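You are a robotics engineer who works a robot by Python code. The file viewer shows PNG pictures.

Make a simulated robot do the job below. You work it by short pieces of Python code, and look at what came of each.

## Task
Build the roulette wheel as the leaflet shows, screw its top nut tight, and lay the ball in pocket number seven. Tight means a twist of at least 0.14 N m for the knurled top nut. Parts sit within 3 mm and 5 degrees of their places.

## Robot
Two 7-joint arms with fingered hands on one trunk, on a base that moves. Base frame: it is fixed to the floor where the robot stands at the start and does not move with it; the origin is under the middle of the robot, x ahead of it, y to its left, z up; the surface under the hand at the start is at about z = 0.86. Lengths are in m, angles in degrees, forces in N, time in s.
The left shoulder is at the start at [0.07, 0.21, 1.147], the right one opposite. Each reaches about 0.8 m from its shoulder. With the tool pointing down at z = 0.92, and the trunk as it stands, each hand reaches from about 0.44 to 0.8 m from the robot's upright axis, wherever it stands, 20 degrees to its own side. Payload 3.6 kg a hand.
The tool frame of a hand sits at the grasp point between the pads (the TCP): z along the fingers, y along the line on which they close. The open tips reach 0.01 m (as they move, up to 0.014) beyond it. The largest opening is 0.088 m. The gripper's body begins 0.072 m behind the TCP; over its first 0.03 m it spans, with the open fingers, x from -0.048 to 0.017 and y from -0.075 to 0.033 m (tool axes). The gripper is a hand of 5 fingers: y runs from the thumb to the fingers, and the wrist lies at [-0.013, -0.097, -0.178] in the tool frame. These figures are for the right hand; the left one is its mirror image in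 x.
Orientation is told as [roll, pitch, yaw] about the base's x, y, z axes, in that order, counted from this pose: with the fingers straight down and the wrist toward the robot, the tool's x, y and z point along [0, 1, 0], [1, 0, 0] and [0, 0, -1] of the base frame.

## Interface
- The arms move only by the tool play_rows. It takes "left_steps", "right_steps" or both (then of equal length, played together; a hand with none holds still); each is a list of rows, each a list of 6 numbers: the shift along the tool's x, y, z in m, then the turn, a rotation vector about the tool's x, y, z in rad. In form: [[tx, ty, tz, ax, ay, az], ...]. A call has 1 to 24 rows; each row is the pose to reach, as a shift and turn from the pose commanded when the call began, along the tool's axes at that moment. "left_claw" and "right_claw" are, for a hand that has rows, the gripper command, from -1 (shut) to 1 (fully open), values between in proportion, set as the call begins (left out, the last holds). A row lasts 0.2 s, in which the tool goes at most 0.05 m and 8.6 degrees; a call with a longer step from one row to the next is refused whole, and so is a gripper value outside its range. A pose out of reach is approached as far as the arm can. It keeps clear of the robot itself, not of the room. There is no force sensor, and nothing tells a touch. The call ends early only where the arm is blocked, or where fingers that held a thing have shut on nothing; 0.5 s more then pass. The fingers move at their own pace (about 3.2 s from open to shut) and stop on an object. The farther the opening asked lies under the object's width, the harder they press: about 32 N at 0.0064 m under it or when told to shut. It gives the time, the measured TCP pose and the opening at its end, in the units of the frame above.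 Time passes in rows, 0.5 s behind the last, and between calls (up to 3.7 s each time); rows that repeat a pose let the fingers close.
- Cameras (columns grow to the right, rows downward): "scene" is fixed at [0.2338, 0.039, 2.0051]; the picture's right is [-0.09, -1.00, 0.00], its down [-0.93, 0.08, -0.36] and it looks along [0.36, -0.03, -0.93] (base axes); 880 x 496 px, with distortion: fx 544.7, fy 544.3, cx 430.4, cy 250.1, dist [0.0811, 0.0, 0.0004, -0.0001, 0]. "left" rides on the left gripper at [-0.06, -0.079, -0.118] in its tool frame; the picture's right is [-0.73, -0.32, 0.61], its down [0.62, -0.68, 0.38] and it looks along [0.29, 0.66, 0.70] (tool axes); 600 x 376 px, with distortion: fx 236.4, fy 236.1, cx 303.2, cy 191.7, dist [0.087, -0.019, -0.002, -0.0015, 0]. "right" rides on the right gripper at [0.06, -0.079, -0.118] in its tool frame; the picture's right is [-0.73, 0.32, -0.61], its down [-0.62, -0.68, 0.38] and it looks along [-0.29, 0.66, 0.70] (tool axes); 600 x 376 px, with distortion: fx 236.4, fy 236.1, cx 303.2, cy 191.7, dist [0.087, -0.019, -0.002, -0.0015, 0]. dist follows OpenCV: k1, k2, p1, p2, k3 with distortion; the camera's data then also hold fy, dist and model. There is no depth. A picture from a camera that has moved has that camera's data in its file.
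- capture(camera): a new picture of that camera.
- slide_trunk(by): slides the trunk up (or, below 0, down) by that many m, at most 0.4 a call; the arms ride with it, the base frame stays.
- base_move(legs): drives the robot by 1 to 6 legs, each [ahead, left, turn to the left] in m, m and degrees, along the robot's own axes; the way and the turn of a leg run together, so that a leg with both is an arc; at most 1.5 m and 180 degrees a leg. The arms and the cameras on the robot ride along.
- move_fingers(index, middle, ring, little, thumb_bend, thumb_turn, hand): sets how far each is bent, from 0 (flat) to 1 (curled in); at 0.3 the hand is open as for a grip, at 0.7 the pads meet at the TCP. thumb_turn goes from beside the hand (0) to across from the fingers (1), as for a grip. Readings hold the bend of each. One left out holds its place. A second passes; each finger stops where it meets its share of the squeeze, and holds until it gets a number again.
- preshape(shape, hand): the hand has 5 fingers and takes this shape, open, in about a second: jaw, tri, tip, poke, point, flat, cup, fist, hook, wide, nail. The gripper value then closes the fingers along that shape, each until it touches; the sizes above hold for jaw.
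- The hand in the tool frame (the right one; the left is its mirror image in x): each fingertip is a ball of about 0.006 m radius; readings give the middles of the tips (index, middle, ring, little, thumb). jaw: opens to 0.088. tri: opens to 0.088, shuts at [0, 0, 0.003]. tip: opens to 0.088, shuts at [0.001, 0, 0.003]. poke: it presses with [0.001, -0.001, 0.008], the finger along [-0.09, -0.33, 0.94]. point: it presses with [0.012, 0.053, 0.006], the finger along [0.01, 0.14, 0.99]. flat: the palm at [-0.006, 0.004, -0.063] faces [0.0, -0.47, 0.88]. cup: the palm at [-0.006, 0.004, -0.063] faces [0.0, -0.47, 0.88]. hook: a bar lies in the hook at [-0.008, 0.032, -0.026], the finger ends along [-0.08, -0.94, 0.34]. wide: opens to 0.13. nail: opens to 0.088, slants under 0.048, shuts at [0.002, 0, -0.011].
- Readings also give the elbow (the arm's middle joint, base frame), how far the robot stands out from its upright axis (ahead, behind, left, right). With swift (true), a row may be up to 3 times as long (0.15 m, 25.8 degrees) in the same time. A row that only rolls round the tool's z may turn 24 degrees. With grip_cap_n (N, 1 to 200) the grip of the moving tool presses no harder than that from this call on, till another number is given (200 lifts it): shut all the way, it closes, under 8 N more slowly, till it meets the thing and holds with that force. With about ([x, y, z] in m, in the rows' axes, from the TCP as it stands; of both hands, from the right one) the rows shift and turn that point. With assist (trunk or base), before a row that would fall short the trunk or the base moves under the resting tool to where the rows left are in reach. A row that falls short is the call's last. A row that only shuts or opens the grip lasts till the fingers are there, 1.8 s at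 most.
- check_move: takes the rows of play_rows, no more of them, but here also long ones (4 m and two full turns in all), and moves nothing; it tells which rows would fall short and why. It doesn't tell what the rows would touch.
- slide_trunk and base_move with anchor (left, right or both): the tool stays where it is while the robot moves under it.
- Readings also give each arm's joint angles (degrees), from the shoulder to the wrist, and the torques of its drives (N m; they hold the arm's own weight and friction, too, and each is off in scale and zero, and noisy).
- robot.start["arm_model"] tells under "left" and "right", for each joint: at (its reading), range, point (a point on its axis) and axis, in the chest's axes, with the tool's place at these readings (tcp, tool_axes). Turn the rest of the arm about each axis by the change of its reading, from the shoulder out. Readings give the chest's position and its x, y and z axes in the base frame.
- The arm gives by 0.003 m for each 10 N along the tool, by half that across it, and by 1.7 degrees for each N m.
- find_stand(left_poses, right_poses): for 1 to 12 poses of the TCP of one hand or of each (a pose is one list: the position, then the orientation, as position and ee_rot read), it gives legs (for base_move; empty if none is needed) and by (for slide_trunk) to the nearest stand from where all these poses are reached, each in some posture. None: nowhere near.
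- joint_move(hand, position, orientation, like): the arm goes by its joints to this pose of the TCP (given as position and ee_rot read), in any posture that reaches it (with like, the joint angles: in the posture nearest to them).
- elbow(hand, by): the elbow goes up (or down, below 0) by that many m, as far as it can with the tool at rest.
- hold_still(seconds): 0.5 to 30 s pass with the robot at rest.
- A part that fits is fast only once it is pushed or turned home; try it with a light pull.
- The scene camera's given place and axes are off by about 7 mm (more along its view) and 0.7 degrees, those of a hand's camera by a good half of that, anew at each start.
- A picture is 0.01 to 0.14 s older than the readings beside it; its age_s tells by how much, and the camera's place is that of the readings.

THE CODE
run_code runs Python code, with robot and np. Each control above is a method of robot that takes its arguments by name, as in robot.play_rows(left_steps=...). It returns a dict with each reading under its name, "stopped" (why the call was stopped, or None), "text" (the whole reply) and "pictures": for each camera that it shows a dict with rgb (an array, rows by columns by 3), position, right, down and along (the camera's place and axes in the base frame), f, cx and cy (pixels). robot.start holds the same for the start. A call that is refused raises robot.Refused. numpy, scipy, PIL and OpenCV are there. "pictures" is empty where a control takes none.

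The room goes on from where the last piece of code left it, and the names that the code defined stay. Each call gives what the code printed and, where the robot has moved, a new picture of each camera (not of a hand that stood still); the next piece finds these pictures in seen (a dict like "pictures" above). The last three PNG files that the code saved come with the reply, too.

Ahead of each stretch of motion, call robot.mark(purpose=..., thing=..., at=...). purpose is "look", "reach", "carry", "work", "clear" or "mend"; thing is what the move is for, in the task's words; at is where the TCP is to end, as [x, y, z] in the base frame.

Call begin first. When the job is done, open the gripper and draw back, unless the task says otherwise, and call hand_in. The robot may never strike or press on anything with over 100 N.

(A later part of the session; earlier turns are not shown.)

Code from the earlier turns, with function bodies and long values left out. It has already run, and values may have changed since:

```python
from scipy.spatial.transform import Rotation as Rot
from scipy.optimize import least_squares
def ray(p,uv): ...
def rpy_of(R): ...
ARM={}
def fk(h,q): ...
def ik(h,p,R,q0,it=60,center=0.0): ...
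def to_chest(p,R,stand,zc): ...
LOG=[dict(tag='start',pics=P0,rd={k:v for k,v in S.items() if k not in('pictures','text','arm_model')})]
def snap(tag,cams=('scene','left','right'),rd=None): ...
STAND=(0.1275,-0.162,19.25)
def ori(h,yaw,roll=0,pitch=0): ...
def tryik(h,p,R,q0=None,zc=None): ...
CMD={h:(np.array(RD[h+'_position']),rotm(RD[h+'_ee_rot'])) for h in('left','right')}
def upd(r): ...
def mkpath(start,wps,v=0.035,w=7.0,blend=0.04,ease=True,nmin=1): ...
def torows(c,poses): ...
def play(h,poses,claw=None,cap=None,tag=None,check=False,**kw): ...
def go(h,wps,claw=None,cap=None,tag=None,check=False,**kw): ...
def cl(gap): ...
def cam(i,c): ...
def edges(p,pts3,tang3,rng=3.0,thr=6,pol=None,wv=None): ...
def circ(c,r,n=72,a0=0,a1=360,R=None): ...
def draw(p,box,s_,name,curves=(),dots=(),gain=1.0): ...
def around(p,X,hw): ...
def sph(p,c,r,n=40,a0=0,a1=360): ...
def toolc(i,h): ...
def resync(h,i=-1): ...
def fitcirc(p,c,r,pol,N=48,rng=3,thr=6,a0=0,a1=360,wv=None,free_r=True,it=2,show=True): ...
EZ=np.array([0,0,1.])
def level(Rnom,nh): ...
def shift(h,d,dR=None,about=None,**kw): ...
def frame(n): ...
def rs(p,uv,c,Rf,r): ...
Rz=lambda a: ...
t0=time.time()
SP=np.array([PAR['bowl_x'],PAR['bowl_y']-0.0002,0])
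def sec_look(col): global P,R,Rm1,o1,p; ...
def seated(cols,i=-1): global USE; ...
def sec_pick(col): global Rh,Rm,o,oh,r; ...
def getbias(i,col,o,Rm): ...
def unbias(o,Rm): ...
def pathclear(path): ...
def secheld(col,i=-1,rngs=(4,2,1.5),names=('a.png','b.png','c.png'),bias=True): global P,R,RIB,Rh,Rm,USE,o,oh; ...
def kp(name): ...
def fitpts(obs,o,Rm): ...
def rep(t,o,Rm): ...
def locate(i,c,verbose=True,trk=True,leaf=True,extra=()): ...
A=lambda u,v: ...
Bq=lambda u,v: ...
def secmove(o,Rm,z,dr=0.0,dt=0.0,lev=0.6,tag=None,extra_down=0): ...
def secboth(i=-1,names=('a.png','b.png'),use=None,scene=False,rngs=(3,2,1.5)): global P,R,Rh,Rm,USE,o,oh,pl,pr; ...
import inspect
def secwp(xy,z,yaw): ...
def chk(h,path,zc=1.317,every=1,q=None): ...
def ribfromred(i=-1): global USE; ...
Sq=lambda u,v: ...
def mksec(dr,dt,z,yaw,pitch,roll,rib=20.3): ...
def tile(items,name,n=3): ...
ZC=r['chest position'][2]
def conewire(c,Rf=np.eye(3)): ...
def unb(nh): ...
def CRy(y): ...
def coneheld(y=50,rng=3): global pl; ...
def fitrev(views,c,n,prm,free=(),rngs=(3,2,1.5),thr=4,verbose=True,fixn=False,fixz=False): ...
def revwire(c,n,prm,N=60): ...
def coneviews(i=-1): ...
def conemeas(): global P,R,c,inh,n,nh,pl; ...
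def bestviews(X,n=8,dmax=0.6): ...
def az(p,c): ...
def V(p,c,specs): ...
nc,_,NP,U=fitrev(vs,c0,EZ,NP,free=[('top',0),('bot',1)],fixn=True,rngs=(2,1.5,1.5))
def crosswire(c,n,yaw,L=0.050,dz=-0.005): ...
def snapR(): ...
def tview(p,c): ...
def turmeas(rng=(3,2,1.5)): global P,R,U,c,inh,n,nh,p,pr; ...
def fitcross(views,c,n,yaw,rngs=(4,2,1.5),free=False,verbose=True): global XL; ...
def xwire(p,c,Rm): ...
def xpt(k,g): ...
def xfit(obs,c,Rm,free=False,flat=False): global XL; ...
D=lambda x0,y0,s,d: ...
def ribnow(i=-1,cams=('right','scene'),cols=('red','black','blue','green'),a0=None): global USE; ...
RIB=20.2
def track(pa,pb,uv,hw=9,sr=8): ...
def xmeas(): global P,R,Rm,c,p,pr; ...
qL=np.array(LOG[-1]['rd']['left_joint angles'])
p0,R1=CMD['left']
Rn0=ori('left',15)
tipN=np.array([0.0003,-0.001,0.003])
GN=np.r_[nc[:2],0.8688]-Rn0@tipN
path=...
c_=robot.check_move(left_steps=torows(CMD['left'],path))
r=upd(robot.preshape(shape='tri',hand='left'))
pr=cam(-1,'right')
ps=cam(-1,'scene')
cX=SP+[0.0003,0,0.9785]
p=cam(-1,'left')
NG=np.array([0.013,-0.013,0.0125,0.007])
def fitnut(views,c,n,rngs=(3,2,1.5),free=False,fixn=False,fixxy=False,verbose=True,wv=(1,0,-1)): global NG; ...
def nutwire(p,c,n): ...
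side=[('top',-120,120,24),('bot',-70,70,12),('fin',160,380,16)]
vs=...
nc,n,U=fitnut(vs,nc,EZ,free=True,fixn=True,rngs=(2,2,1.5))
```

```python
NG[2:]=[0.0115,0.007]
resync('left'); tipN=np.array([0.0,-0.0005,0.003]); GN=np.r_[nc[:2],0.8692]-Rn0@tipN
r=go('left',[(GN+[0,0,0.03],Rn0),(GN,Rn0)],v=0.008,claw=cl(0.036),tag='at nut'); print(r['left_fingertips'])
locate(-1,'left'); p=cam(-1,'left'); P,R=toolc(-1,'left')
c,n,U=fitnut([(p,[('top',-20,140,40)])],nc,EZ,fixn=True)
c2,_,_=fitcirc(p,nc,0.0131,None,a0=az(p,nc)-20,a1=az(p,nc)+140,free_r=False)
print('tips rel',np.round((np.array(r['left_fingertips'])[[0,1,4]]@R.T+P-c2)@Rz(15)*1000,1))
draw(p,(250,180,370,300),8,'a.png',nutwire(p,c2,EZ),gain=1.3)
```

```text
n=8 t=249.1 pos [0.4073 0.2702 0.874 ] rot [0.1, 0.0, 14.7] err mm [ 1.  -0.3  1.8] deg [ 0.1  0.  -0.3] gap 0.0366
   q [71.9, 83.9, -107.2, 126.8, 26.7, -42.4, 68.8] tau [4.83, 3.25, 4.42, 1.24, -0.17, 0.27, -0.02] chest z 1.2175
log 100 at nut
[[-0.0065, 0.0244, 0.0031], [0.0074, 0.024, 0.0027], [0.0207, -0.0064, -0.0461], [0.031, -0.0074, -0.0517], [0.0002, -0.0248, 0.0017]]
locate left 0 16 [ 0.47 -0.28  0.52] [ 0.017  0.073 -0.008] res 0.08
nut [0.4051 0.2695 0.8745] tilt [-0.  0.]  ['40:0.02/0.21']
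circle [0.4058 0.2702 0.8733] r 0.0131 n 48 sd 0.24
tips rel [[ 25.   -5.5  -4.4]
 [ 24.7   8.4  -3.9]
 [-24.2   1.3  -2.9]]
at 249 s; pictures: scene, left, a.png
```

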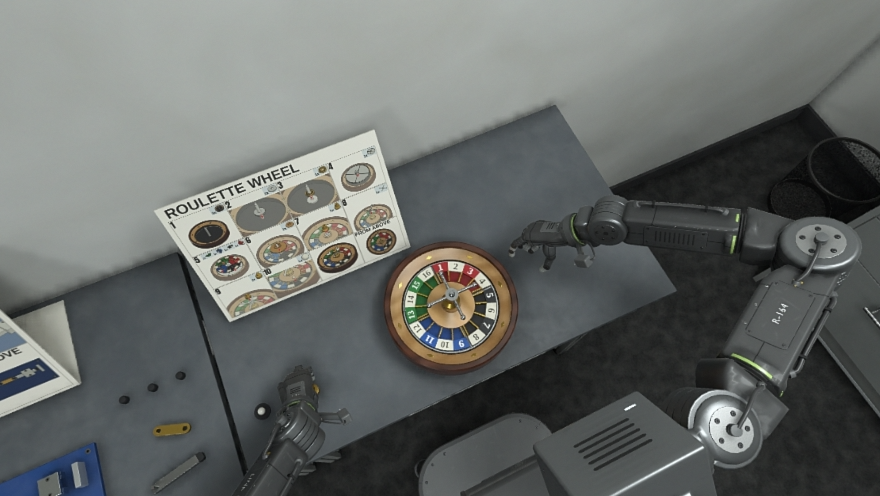

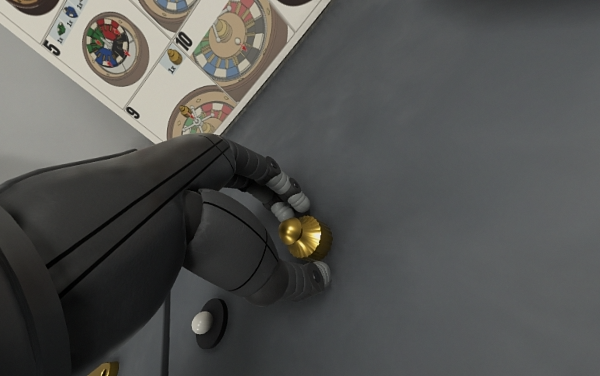

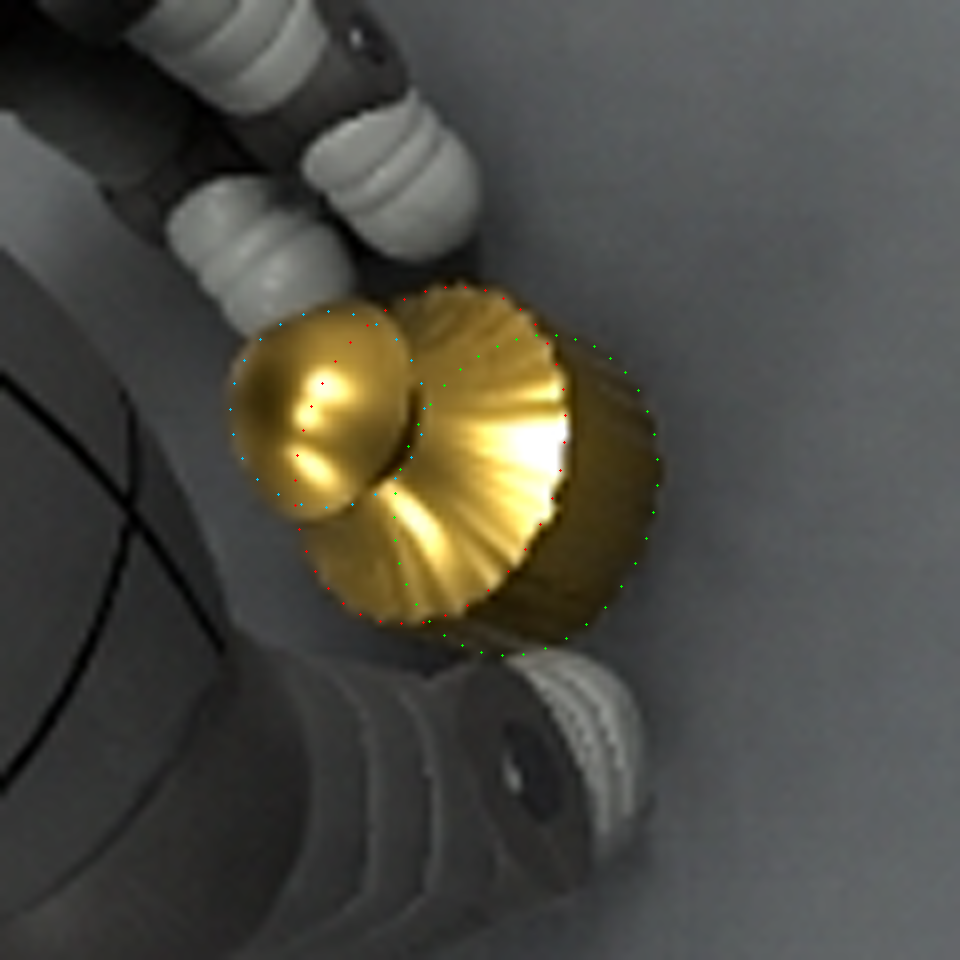

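```python
p0,R1=CMD['left']; d=Rz(15)@[0,-0.0012,-0.0009]
r=play('left',[(p0+d,R1)]*6,claw=-1,cap=10,tag='nut gripped'); print(r['left_fingertips'])
NV=[('top',-70,130,50),('bot',10,75,14),('fin',100,290,24)]
fitnut([(cam(100,'left'),NV)],c2,EZ)
locate(-1,'left'); p=cam(-1,'left'); P,R=toolc(-1,'left')
c,n,U=fitnut([(p,NV)],c2,EZ,rngs=(4,2,1.5)); inh,nh=R.T@(c-P),R.T@n
print('tips rel',np.round((np.array(r['left_fingertips'])[[0,1,4]]@R.T+P-c)@Rz(15)*1000,1))
draw(p,(250,180,370,300),8,'a.png',nutwire(p,c,n),gain=1.3)
if 0.014<r['left_finger_gap']<0.03 and n[2]>0.985:
    robot.mark(purpose='carry',thing='knurled top nut onto the spindle thread',at=(SP+[0,0,1.002]).tolist())
    r=shift('left',[0,0,0.02],v=0.007,tag='nut lifted'); print(r['left_fingertips'])
    locate(-1,'left'); p=cam(-1,'left'); P,R=toolc(-1,'left'); c,n,U=fitnut([(p,NV)],P+R@inh,R@nh,rngs=(4,2,1.5)); inh,nh=R.T@(c-P),R.T@n; print(inh,nh)
    draw(p,(250,180,370,300),8,'b.png',nutwire(p,c,n),gain=1.3)
```

```text
n=6 t=250.9 pos [0.4071 0.2686 0.8719] rot [0.1, 0.0, 14.7] err mm [ 0.5 -0.7  0.6] deg [ 0.1  0.  -0.3] gap 0.018
   q [71.6, 83.5, -107.3, 126.8, 26.1, -42.6, 69.4] tau [5.12, 2.6, 4.52, 1.13, -0.21, 0.14, -0.03] chest z 1.2175
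log 101 nut gripped
[[-0.0069, 0.0134, 0.0029], [0.0069, 0.0143, 0.0031], [0.0215, -0.0064, -0.0504], [0.03, -0.0055, -0.0553], [-0.0004, -0.0177, 0.0016]]
nut [0.405  0.2693 0.8749] tilt [ 0.7 -0.4]  ['50:-0.05/0.18', '14:0.04/0.24', '18:-0.02/0.27']
locate left 0 17 [0.22 0.32 0.39] [-0.009  0.038 -0.014] res 0.08
nut [0.4039 0.269  0.8758] tilt [-0.1  0. ]  ['39:0.00/0.28', '14:0.00/0.17', '23:0.06/0.20']
tips rel [[ 16.   -6.8  -8. ]
 [ 17.    7.   -8.2]
 [-15.   -0.2  -6.7]]
n=5 t=252.3 pos [0.4065 0.268  0.8908] rot [0.2, 0.0, 14.7] err mm [-0.1 -1.3 -0.5] deg [ 0.2  0.1 -0.3] gap 0.0178
   q [73.5, 85.4, -105.6, 129.1, 30.5, -44.4, 65.8] tau [5.45, 3.08, 5.09, 1.54, -0.17, 0.16, -0.04] chest z 1.2175
log 102 nut lifted
[[-0.0079, 0.0119, 0.0036], [0.0069, 0.0152, 0.0027], [0.0212, -0.0044, -0.0553], [0.0313, -0.0053, -0.0591], [0.0006, -0.017, 0.0019]]
locate left 0 21 [-0.06  0.42  0.25] [-0.01   0.056 -0.095] res 0.09
nut [0.4046 0.269  0.8947] tilt [ 2.  -2.4]  ['39:-0.04/0.26', '14:-0.02/0.30', '22:0.03/0.38']
[-0.0003 -0.0021 -0.0049] [-0.0479  0.0229 -0.9986]
at 252 s; pictures: scene, left, a.png, b.png
```

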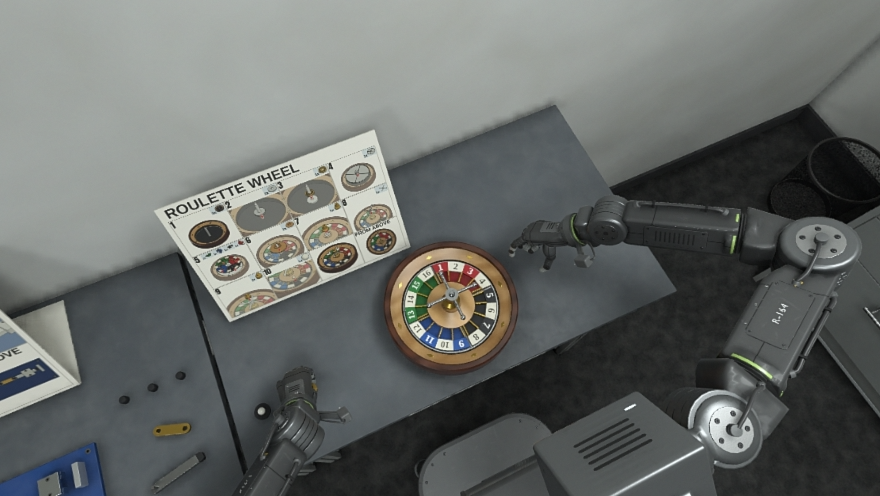

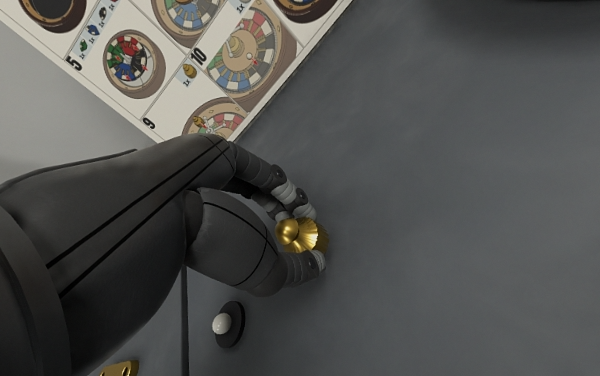

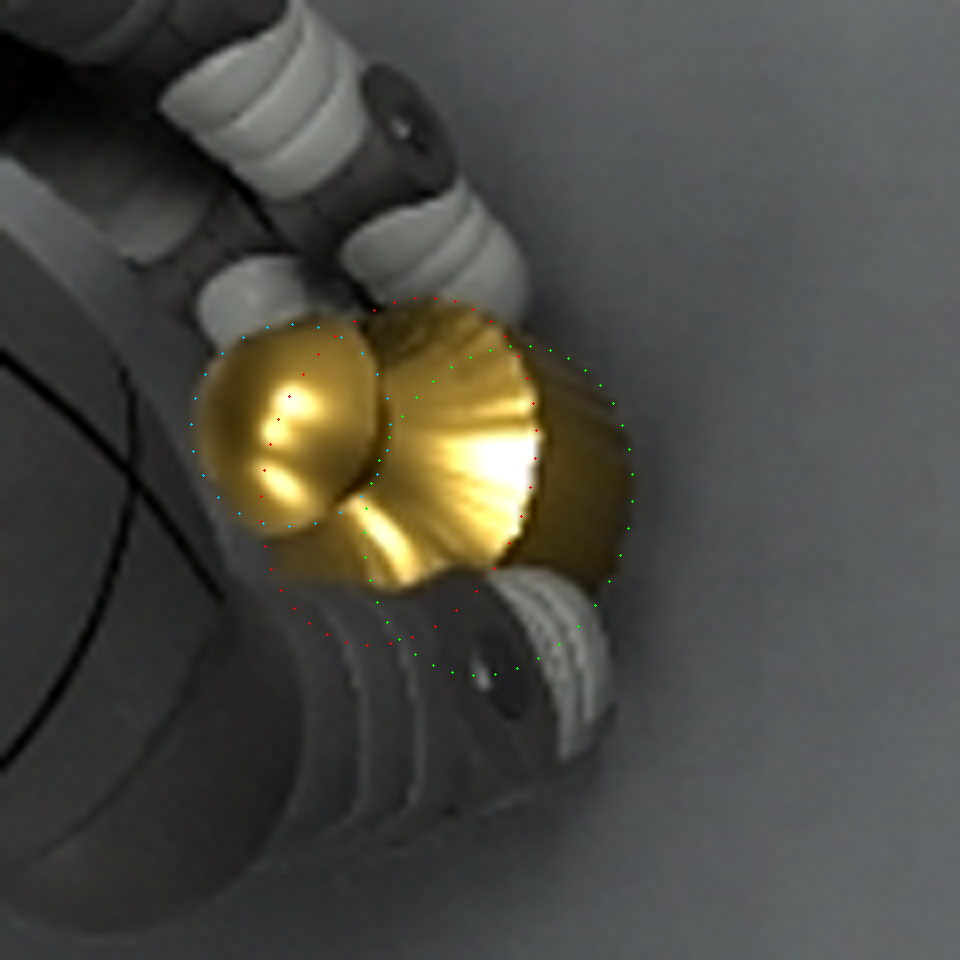

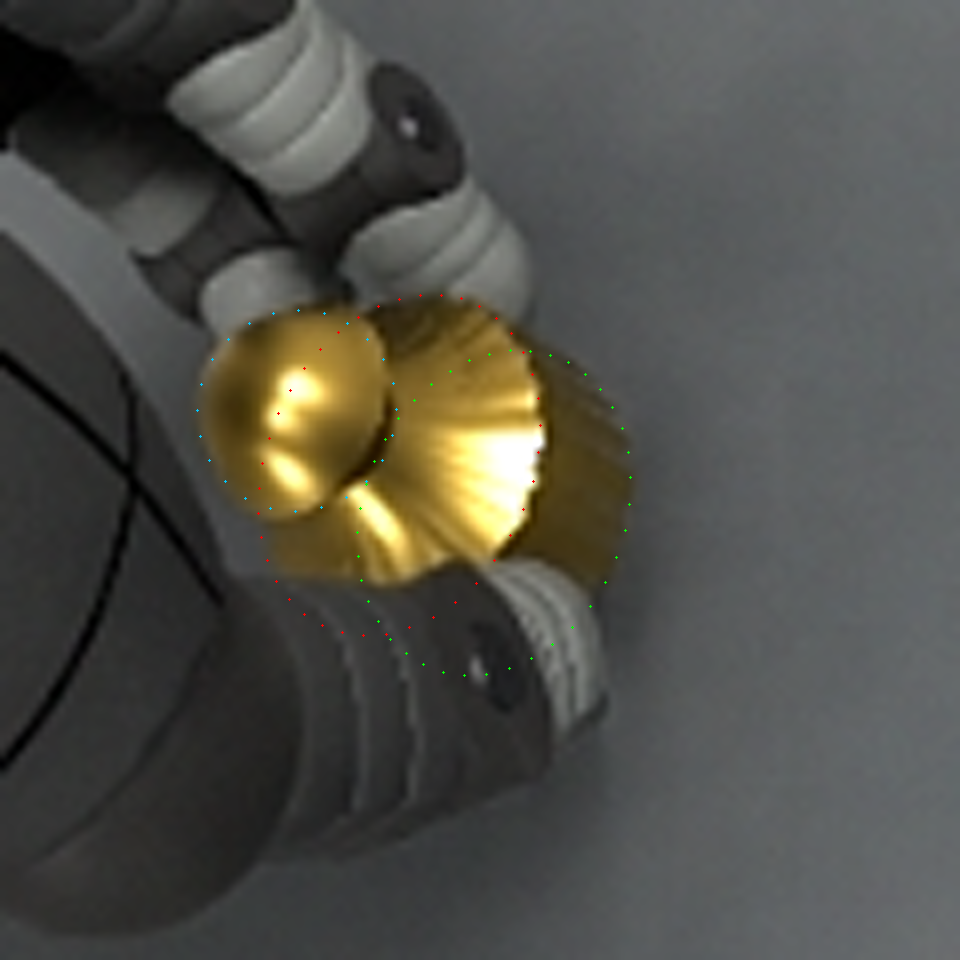

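```python
inh=inh+np.array([0.52,0.68,1])*0.0024; print(inh)
Y0=100
Rp=level(ori('left',Y0),nh); print(rpy_of(Rp)); AX=SP+[0.0003,0.0001,0]
fin=(AX+[0,0,1.0115]-Rp@inh,Rp); p0,R1=CMD['left']
wps=[(p0+[0.03,-0.005,0.05],ori('left',24)),((0.535,0.15,1.02),level(ori('left',65),nh)),(fin[0]+[0,0,0.016],Rp),fin]
path=mkpath(CMD['left'],wps,v=0.025,w=6,blend=0.035); print(len(path)); chk('left',path,zc=ZC,every=2)
```

```text
[ 0.0009 -0.0005 -0.0025]
[ -2.7461  -1.3139 100.0315]
19
[0.412 0.268 0.9  ] [ 0.  0. 16.] [71, 85, -101, 129, 32, -47, 66] 0.0 spindle top in tool [-0.322  0.048 -0.092]
[0.434 0.262 0.934] [ 0.  0. 23.] [71, 81, -94, 131, 37, -58, 71] 0.0 spindle top in tool [-0.311 -0.008 -0.058]
[0.462 0.235 0.961] [-1. -1. 34.] [77, 72, -93, 132, 39, -75, 85] 0.0 spindle top in tool [-0.266 -0.076 -0.029]
[0.49  0.203 0.984] [-1. -1. 46.] [107, 55, -123, 130, 48, -79, 111] 0.0 spindle top in tool [-0.202 -0.124 -0.006]
[0.517 0.17  1.006] [-2. -1. 58.] [120, 36, -132, 125, 63, -78, 130] 0.0 spindle top in tool [-0.132 -0.15   0.016]
[0.536 0.131 1.02 ] [-3. -1. 69.] [125, 20, -135, 118, 78, -76, 142] 0.0 spindle top in tool [-0.069 -0.143  0.028]
[0.541 0.084 1.022] [-3. -1. 78.] [128, 6, -136, 111, 93, -74, 150] 0.0 spindle top in tool [-0.029 -0.107  0.029]
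[0.545 0.035 1.023] [-3. -1. 88.] [130, -6, -136, 103, 109, -75, 155] 0.0 spindle top in tool [-0.005 -0.063  0.03 ]
[ 0.549 -0.018  1.023] [-3. -1. 97.] [129, -16, -135, 92, 122, -79, 158] 0.0 spindle top in tool [ 0.003 -0.01   0.03 ]
[ 0.55  -0.026  1.009] [ -3.  -1. 100.] [126, -18, -136, 89, 123, -80, 160] 0.0 spindle top in tool [ 0.002 -0.001  0.017]
every row is in reach
at 252 s; pictures: scene
```

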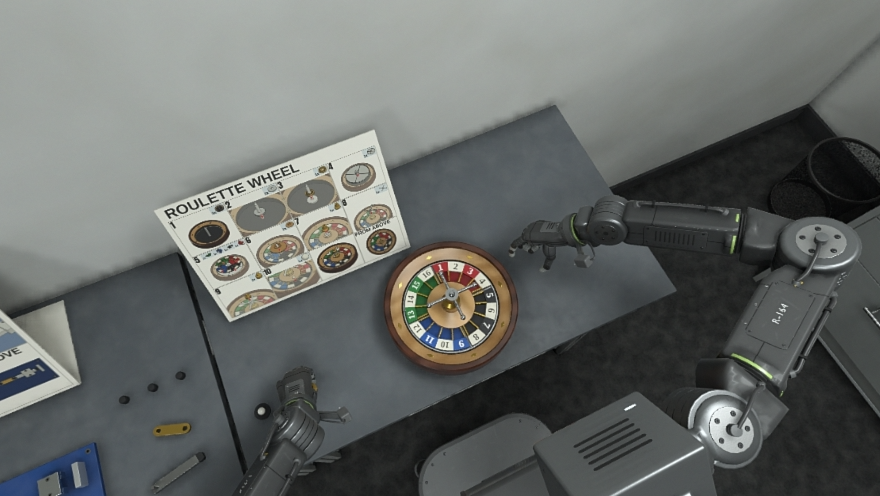

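```python
Y0=90
Rp=level(ori('left',Y0),nh); fin=(AX+[0,0,1.0115]-Rp@inh,Rp)
wps=[(p0+[0.03,-0.005,0.05],ori('left',22)),((0.535,0.15,1.02),level(ori('left',56),nh)),(fin[0]+[0,0,0.016],Rp),fin]
path=mkpath(CMD['left'],wps,v=0.023,w=5,blend=0.035); print(len(path))
c_=robot.check_move(left_steps=torows(CMD['left'],path)); print(c_['text'].split('\n')[0]); assert 'every row' in c_['text']
r=play('left',path,tag='nut over spindle'); snapR(); print(r['left_fingertips'])
def nutlook(fit=True):
    global p,pr,P,R,c,n
    locate(-1,'left'); locate(-1,'right',verbose=False); p=cam(-1,'left'); pr=cam(-1,'right'); P,R=toolc(-1,'left'); c,n=P+R@inh,R@nh
    print('track',np.round((P-CMD['left'][0])*1000,1),'pred bottom',np.round((c+NG[1]*n-AX)*1000,2),'tilt',np.round(np.degrees(n[:2]),1))
    sp_=[circ(AX+[0,0,0.992],0.004,30)[0],circ(AX+[0,0,0.979],0.0131,40)[0]]
    draw(p,(250,180,390,320),7,'a.png',nutwire(p,c,n)+sp_,gain=1.3)
    draw(pr,(135,0,235,80),10,'b.png',nutwire(pr,c,n)+sp_,gain=1.4)
nutlook()
```

```text
20
every row is in reach
n=20 t=256.9 pos [ 0.5518 -0.0285  1.0102] rot [-2.7, -1.6, 89.9] err mm [ 1.6 -2.   1.2] deg [ 0.3  0.  -0.1] gap 0.0182
   q [125.3, -13.9, -131.0, 94.9, 112.0, -80.3, 159.0] tau [10.95, 3.77, 2.92, -2.56, -0.18, -0.64, -0.07] chest z 1.2165
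log 103 nut over spindle
[[-0.0068, 0.0128, 0.003], [0.0072, 0.0144, 0.0034], [0.0212, -0.0044, -0.0553], [0.0313, -0.0053, -0.0591], [0.0006, -0.017, 0.0019]]
locate left 135 40 [ 0.7  -1.55  0.51] [0.067 0.21  0.02 ] res 0.10
track [ 0.5 -0.8 -0.5] pred bottom [  0.51  -0.77 998.19] tilt [-0.  -0.2]
at 257 s; pictures: scene, left, a.png, b.png
```

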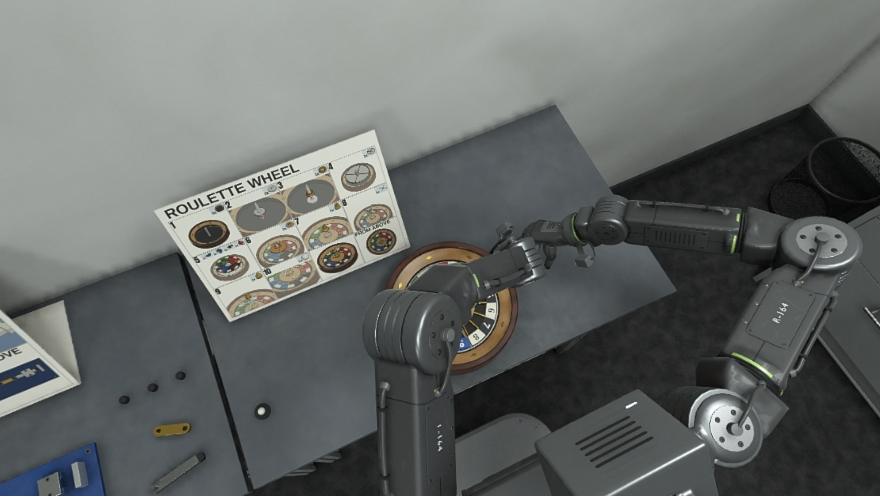

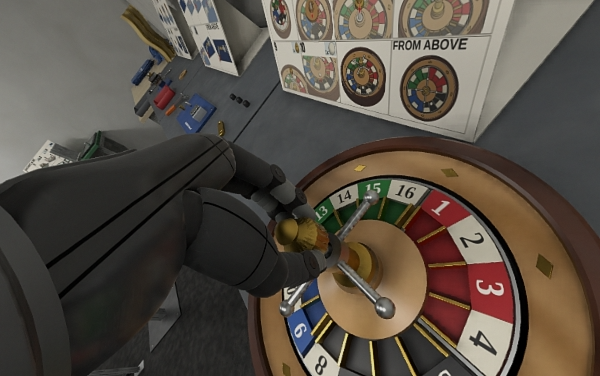

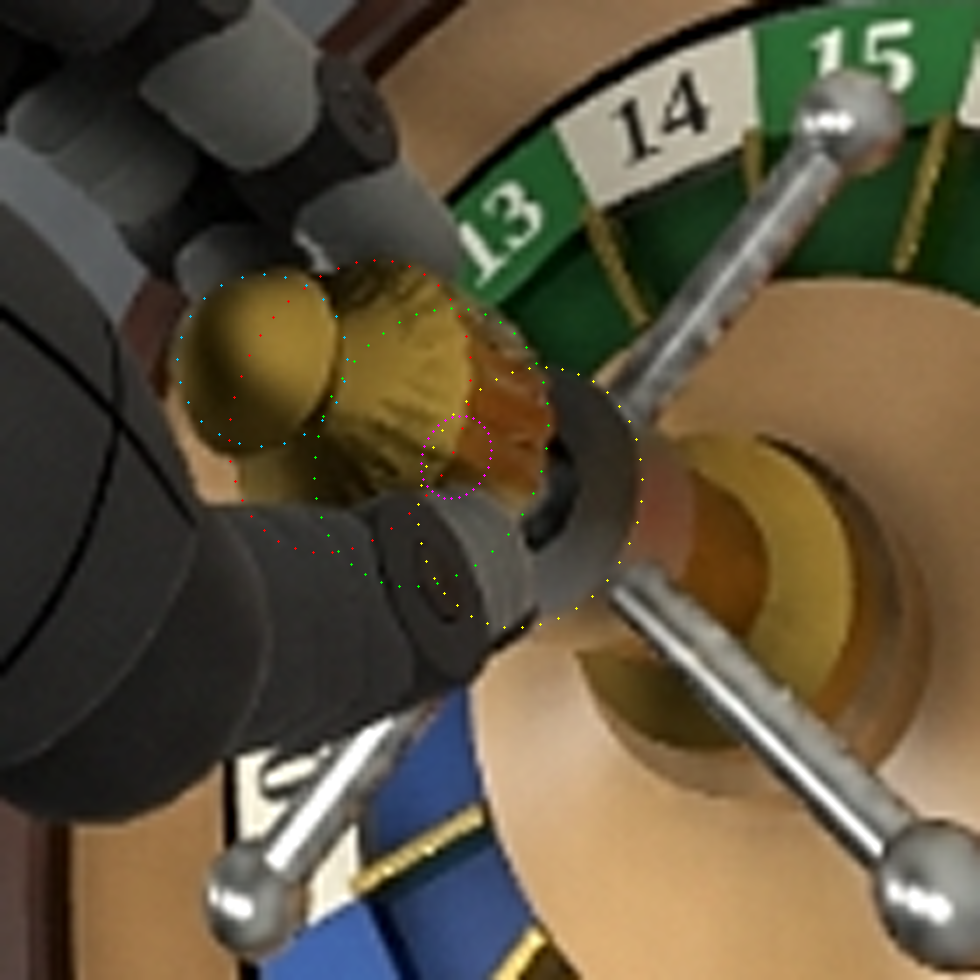

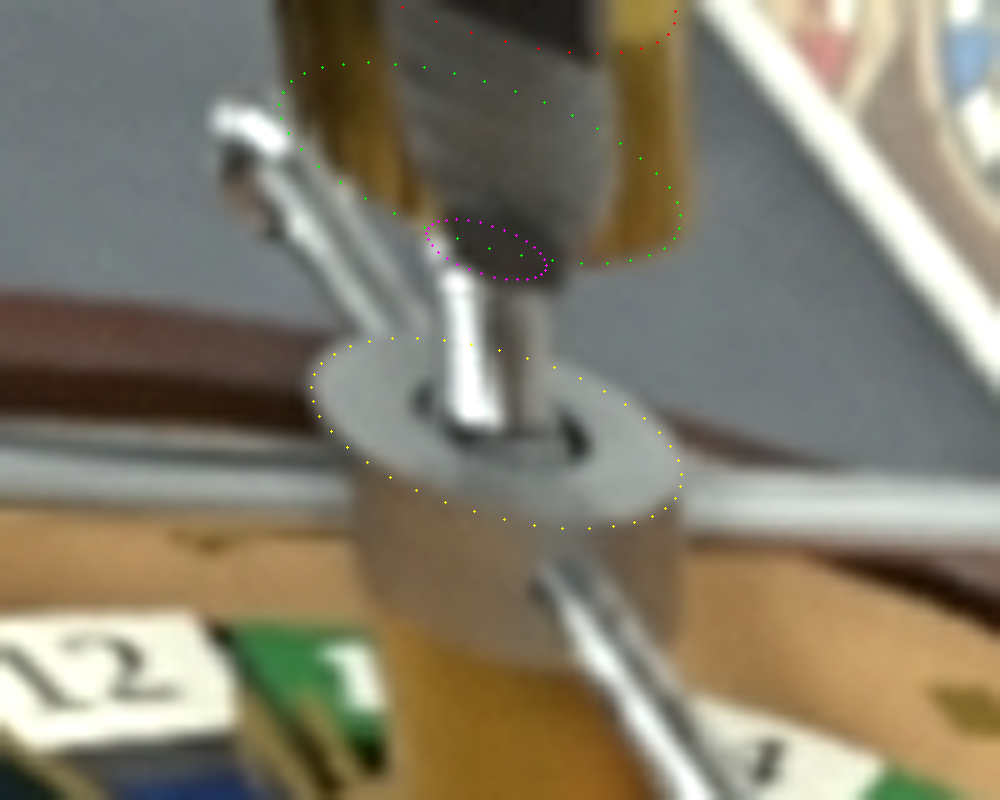

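```python
def taus(N=8):
    T=np.array([robot.capture(camera='right')['left_joint torques'] for _ in range(N)]); return T.mean(0),T.std(0)
t0,s0=taus(); print(t0,s0)
def wrench(dt,rd=None):
    rd=rd or LOG[-1]['rd']; pp,RR,Pj,Ax=fk('left',np.array(rd['left_joint angles'])); J=np.r_[np.cross(Ax,pp-Pj).T,Ax.T]
    sg=np.array([.4,.4,.25,.25,.06,.06,.03]); w=np.linalg.lstsq(J.T/sg[:,None],np.array(dt)/sg,rcond=None)[0]; Q=Rz(STAND[2])
    return np.round(Q@w[:3],1),np.round(Q@w[3:],3)    # what the hand exerts
p0,R1=CMD['left']; d=np.array([-0.0007,0.0008,0])
r=play('left',[(p0+d+[0,0,-z],R1) for z in (0.001,0.003,0.005,0.0065,0.0075)],tag='nut on tip'); snapR(); print(r['left_fingertips'])
t1,_=taus(); print(t1,wrench(t1-t0)); nutlook()
```

```text
Traceback (most recent call last):
  File "code141", line 3, in <module>
    t0,s0=taus(); print(t0,s0)
          ~~~~^^
  File "code141", line 2, in taus
    T=np.array([robot.capture(camera='right')['left_joint torques'] for _ in range(N)]); return T.mean(0),T.std(0)
                ~~~~~~~~~~~~~~~~~~~~~~~~~~~~~^^^^^^^^^^^^^^^^^^^^^^
KeyError: 'left_joint torques'
at 257 s; pictures: none, as the robot has not moved
```

```python
for _ in range(3):
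    c_=robot.check_move(left_steps=[[0,0,0,0,0,0]]); print(list(c_.keys())[:6],c_.get('clock'),c_.get('left_joint torques'))
```

```text
['stopped', 'text', 'every row is in reach', 'left fingertips at the last pose, as now bent (base frame)', 'pictures'] None None
['stopped', 'text', 'every row is in reach', 'left fingertips at the last pose, as now bent (base frame)', 'pictures'] None None
['stopped', 'text', 'every row is in reach', 'left fingertips at the last pose, as now bent (base frame)', 'pictures'] None None
at 257 s; pictures: scene
```

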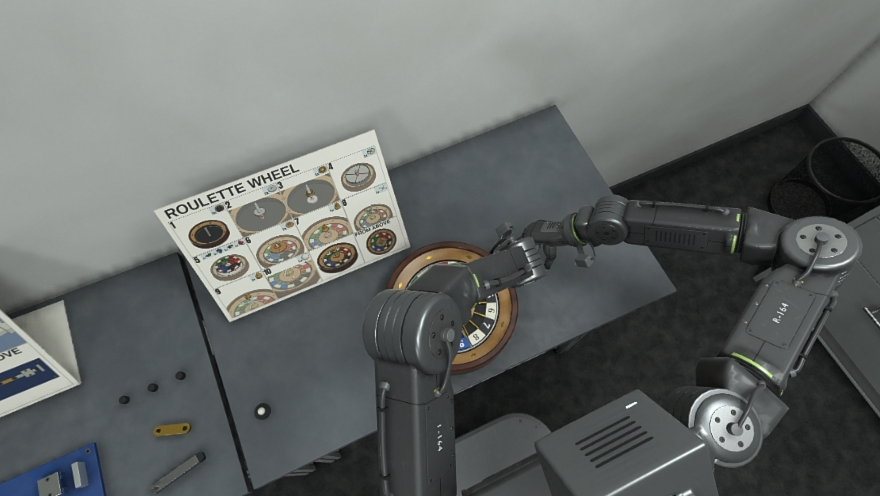

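```python
def greg(q):
    pp,RR,Pj,Ax=fk('left',np.array(q,float)); m=ARM['left']; Y=np.zeros((7,28)); Rk=np.eye(3)
    q0=np.array(robot.start['arm_model']['left']['at']); A0=np.array(robot.start['arm_model']['left']['axis'])
    for k in range(7):
        Rk=Rk@Rot.from_rotvec(A0[k]/np.linalg.norm(A0[k])*np.radians(q[k]-q0[k])).as_matrix()
        for j in range(k+1):
            Y[j,4*k]=Ax[j]@np.cross(Pj[k]-Pj[j],EZ)
            for a in range(3): Y[j,4*k+1+a]=Ax[j]@np.cross(Rk[:,a],EZ)
    return np.c_[Y,np.eye(7)]
FREEQ=[(l['rd']['left_joint angles'],l['rd']['left_joint torques']) for l in LOG if 'left_joint torques' in l['rd']]
def fitgrav():
    global GW,GS,SG7
    Ys=np.array([greg(q) for q,t in FREEQ]); Ts=np.array([t for q,t in FREEQ]); sg=np.array([.4,.4,.25,.25,.06,.06,.03])
    w0=np.linalg.lstsq(np.r_[(Ys/sg[:,None]).reshape(-1,35),1e-3*np.eye(35)],np.r_[(Ts/sg).ravel(),np.zeros(35)],rcond=None)[0]
    so=least_squares(lambda x:np.r_[((Ys@x[:35]*(1+x[35:])-Ts)/sg).ravel(),x[35:]/0.05,1e-2*x[:35]],np.r_[w0,np.zeros(7)],loss='cauchy',f_scale=2)
    GW,GS=so.x[:35],1+so.x[35:]; e=Ys@GW*GS-Ts; SG7=1.48*np.median(np.abs(e),0); print('sd',SG7,'scale',GS,len(Ys))
fitgrav()
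def wrench(rd=None,verbose=True):
    rd=rd or LOG[-1]['rd']; q=np.array(rd['left_joint angles']); pp,RR,Pj,Ax=fk('left',q); J=np.r_[np.cross(Ax,pp-Pj).T,Ax.T]
    dt=np.array(rd['left_joint torques'])/GS-greg(q)@GW; A_=J.T/SG7[:,None]; Cv=np.linalg.inv(A_.T@A_+np.diag([1/20**2]*3+[1/0.15**2]*2+[1])); w=Cv@A_.T@(dt/SG7); Q=Rz(STAND[2])
    if verbose: print('hand exerts F',np.round(Q@w[:3],1),'M',np.round(Q@w[3:],3),'sd Mz %.3f'%np.sqrt(Cv[5,5]))
    return Q@w[:3],Q@w[3:]
wrench()
p0,R1=CMD['left']; d=np.array([-0.0007,0.0008,0])
r=play('left',[(p0+d+[0,0,-z],R1) for z in (0.001,0.003,0.005,0.0065,0.0075)],tag='nut on tip'); snapR(); print(r['left_fingertips'])
wrench(); nutlook()
```

```text
sd [0.2253 0.4124 0.1473 0.1804 0.028  0.0399 0.0171] scale [0.9852 1.0222 0.9757 1.023  0.9792 1.0121 1.0002] 104
hand exerts F [-0.6 -1.2  1.1] M [ 0.062 -0.034 -0.025] sd Mz 0.067
n=5 t=258.9 pos [ 0.5498 -0.0264  1.0011] rot [-2.8, -1.5, 90.0] err mm [ 0.3 -0.7 -0.4] deg [ 0.2 -0.1 -0. ] gap 0.0182
   q [123.7, -13.4, -131.0, 95.4, 110.3, -80.3, 160.4] tau [11.17, 4.29, 2.68, -2.18, -0.14, -0.75, -0.02] chest z 1.2174
log 104 nut on tip
[[-0.0071, 0.0119, 0.0025], [0.0072, 0.0144, 0.0034], [0.0212, -0.0044, -0.0553], [0.0313, -0.0053, -0.0591], [0.0006, -0.017, 0.0019]]
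hand exerts F [-1.2 -0.   1.2] M [-0.055 -0.109 -0.023] sd Mz 0.066
locate left 129 39 [-0.65 -1.14 -0.21] [0.046 0.101 0.029] res 0.10
track [-0.4  0.4 -1.4] pred bottom [ -1.05   1.22 989.79] tilt [-0.3 -0.2]
at 259 s; pictures: scene, left, a.png, b.png
```

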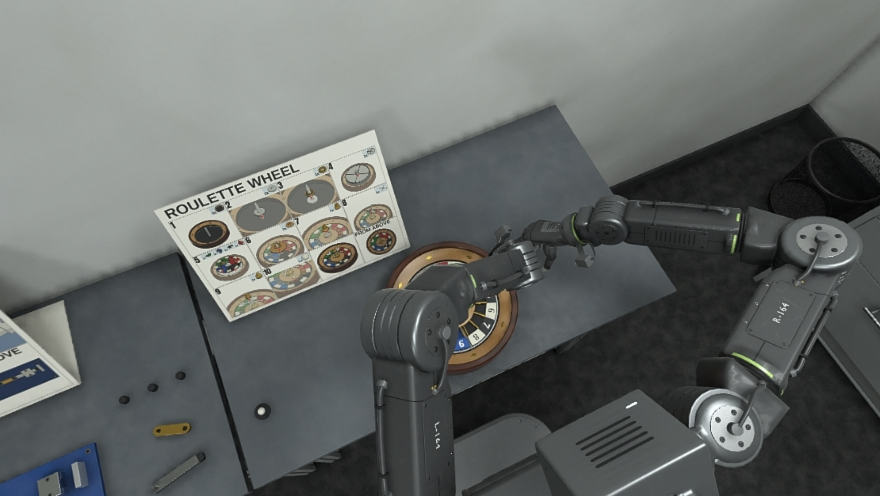

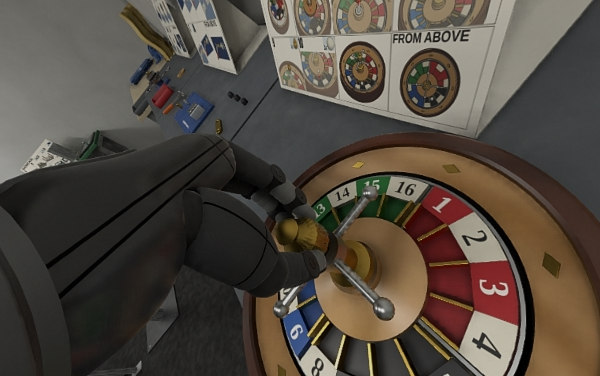

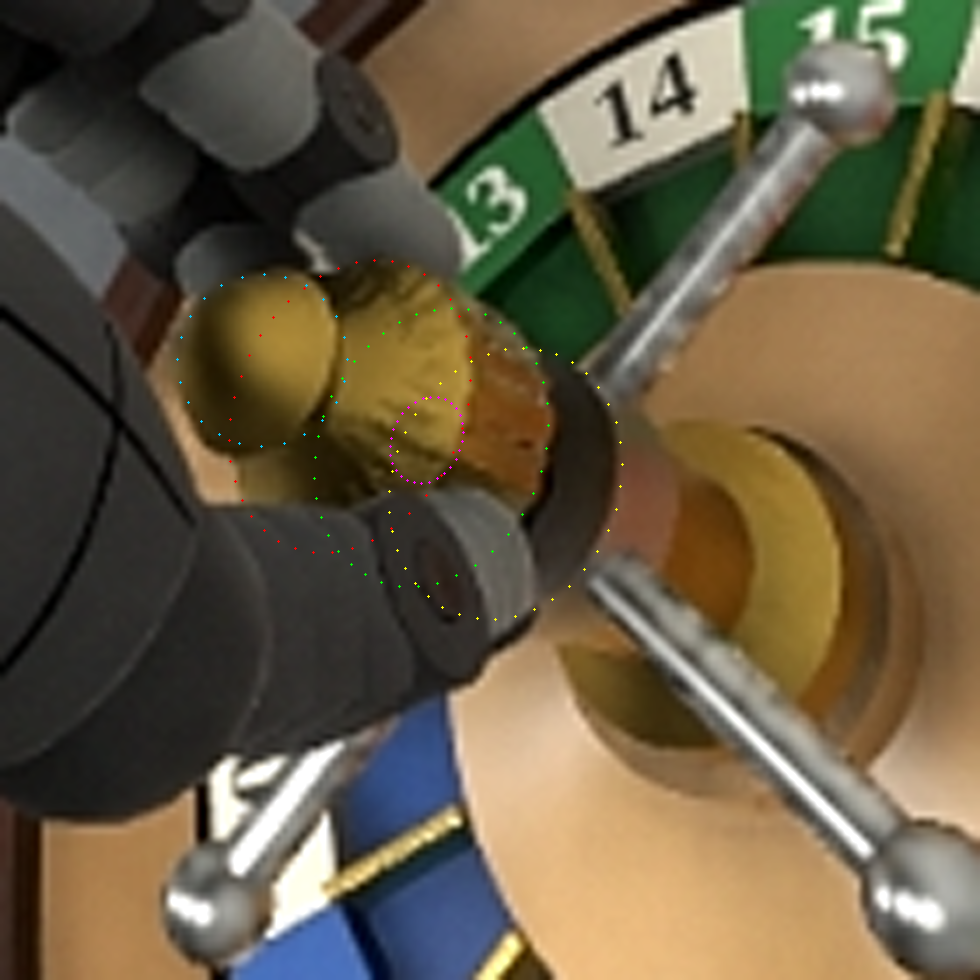

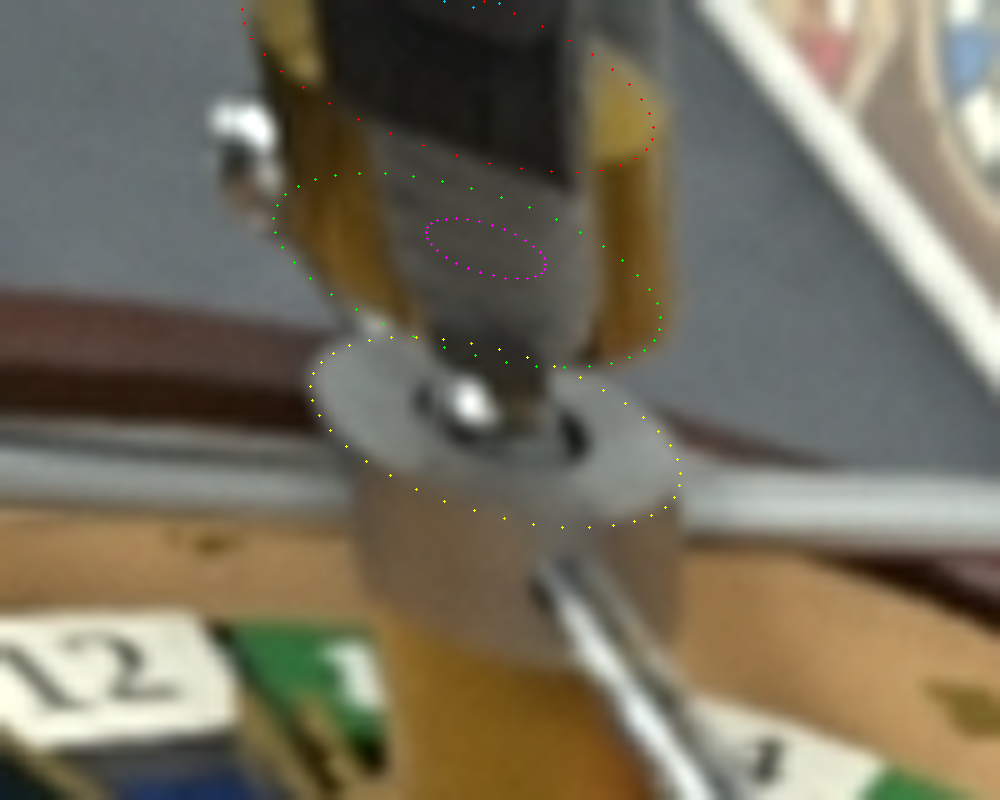

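```python
FREEQ.append((r['left_joint angles'],r['left_joint torques']))
p0,R1=CMD['left']; d=np.array([0.0003,-0.0006,0])
r=play('left',[(p0+d+[0,0,-z],R1) for z in (0.001,0.0022,0.0032)],tag='nut on tip 2'); snapR(); print(r['left_fingertips'])
wrench(); nutlook()
```

```text
n=3 t=259.9 pos [ 0.5497 -0.0267  0.9997] rot [-2.9, -1.6, 89.8] err mm [-0.1 -0.4  1.4] deg [ 0.3 -0.2 -0.2] gap 0.0176
   q [123.6, -13.6, -131.1, 95.5, 110.2, -80.2, 160.6] tau [10.59, 3.72, 2.81, -1.99, 0.0, -0.77, -0.07] chest z 1.2174
log 105 nut on tip 2
[[-0.008, 0.0117, 0.0035], [0.0084, 0.0136, 0.0029], [0.0212, -0.0044, -0.0553], [0.0313, -0.0053, -0.0591], [-0.0012, -0.0171, 0.0016]]
hand exerts F [-1.7 -0.6  0.6] M [ 0.063 -0.061 -0.009] sd Mz 0.066
locate left 129 39 [ 0.06 -1.    1.35] [0.018 0.121 0.067] res 0.08
track [-1.2  0.5 -0. ] pred bottom [ -1.56   0.75 987.97] tilt [-0.2 -0.2]
at 260 s; pictures: scene, a.png, b.png
```

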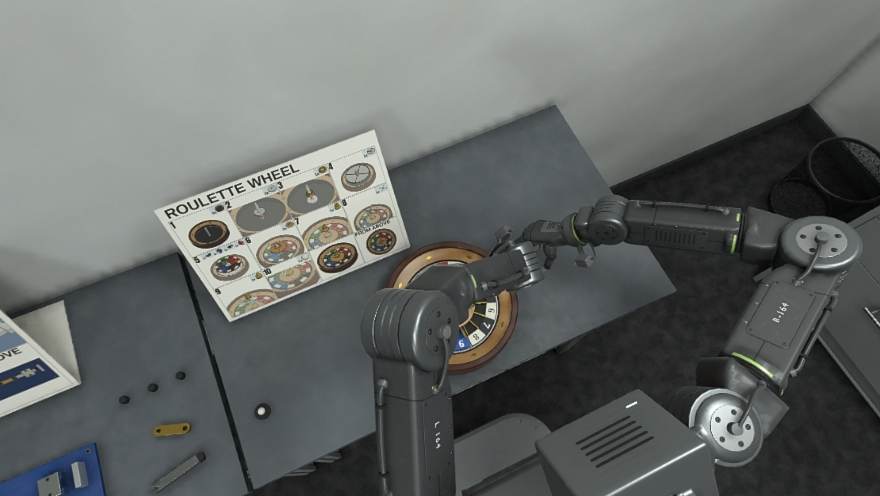

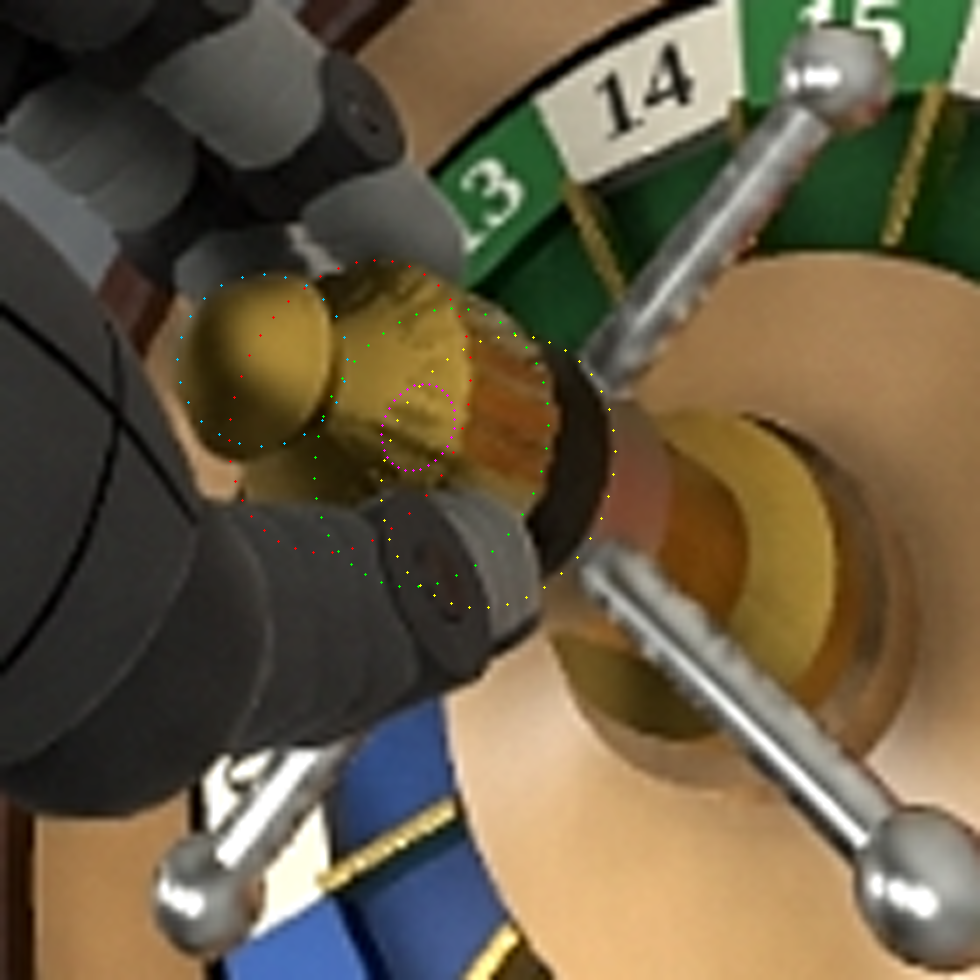

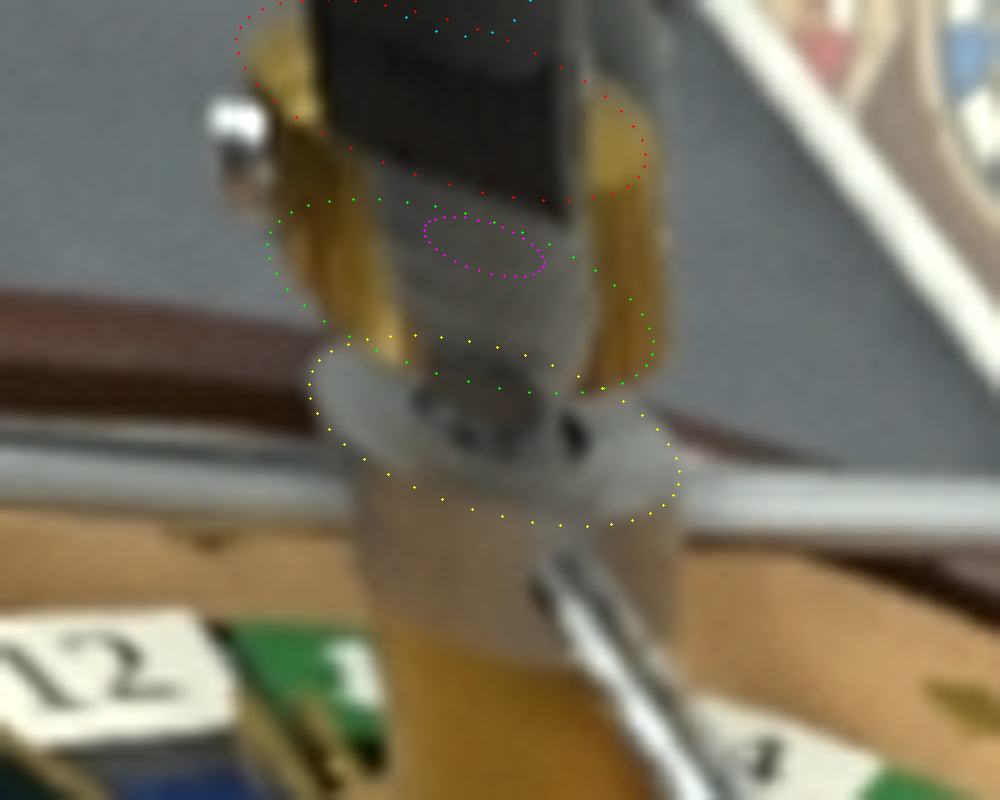

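```python
p0,R1=CMD['left']; d=np.array([0.0009,-0.0005,0])
r=play('left',[(p0+d+[0,0,-z],R1) for z in (0.001,0.0022,0.0032)],tag='nut on tip 3'); snapR(); print(r['left_fingertips'])
wrench(); nutlook()
```

```text
n=3 t=260.8 pos [ 0.5494 -0.0279  0.9969] rot [-2.9, -1.6, 89.8] err mm [-1.3 -1.1  1.8] deg [ 0.3 -0.2 -0.2] gap 0.0171
   q [123.0, -13.8, -131.3, 94.9, 109.9, -80.1, 160.5] tau [8.42, 3.57, 1.97, -1.86, -0.05, 0.14, -0.09] chest z 1.2176
log 106 nut on tip 3
[[-0.008, 0.0117, 0.0035], [0.0084, 0.0136, 0.0029], [0.0212, -0.0044, -0.0553], [0.0313, -0.0053, -0.0591], [-0.001, -0.0171, 0.0017]]
hand exerts F [ 1.3 -0.3 -6.9] M [-0.054  0.029  0.008] sd Mz 0.066
locate left 126 37 [0.82 0.63 1.12] [0.04  0.089 0.029] res 0.09
track [-1.2  0.9  1.2] pred bottom [ -0.61   0.59 985.96] tilt [-0.3 -0.2]
at 261 s; pictures: scene, a.png, b.png
```

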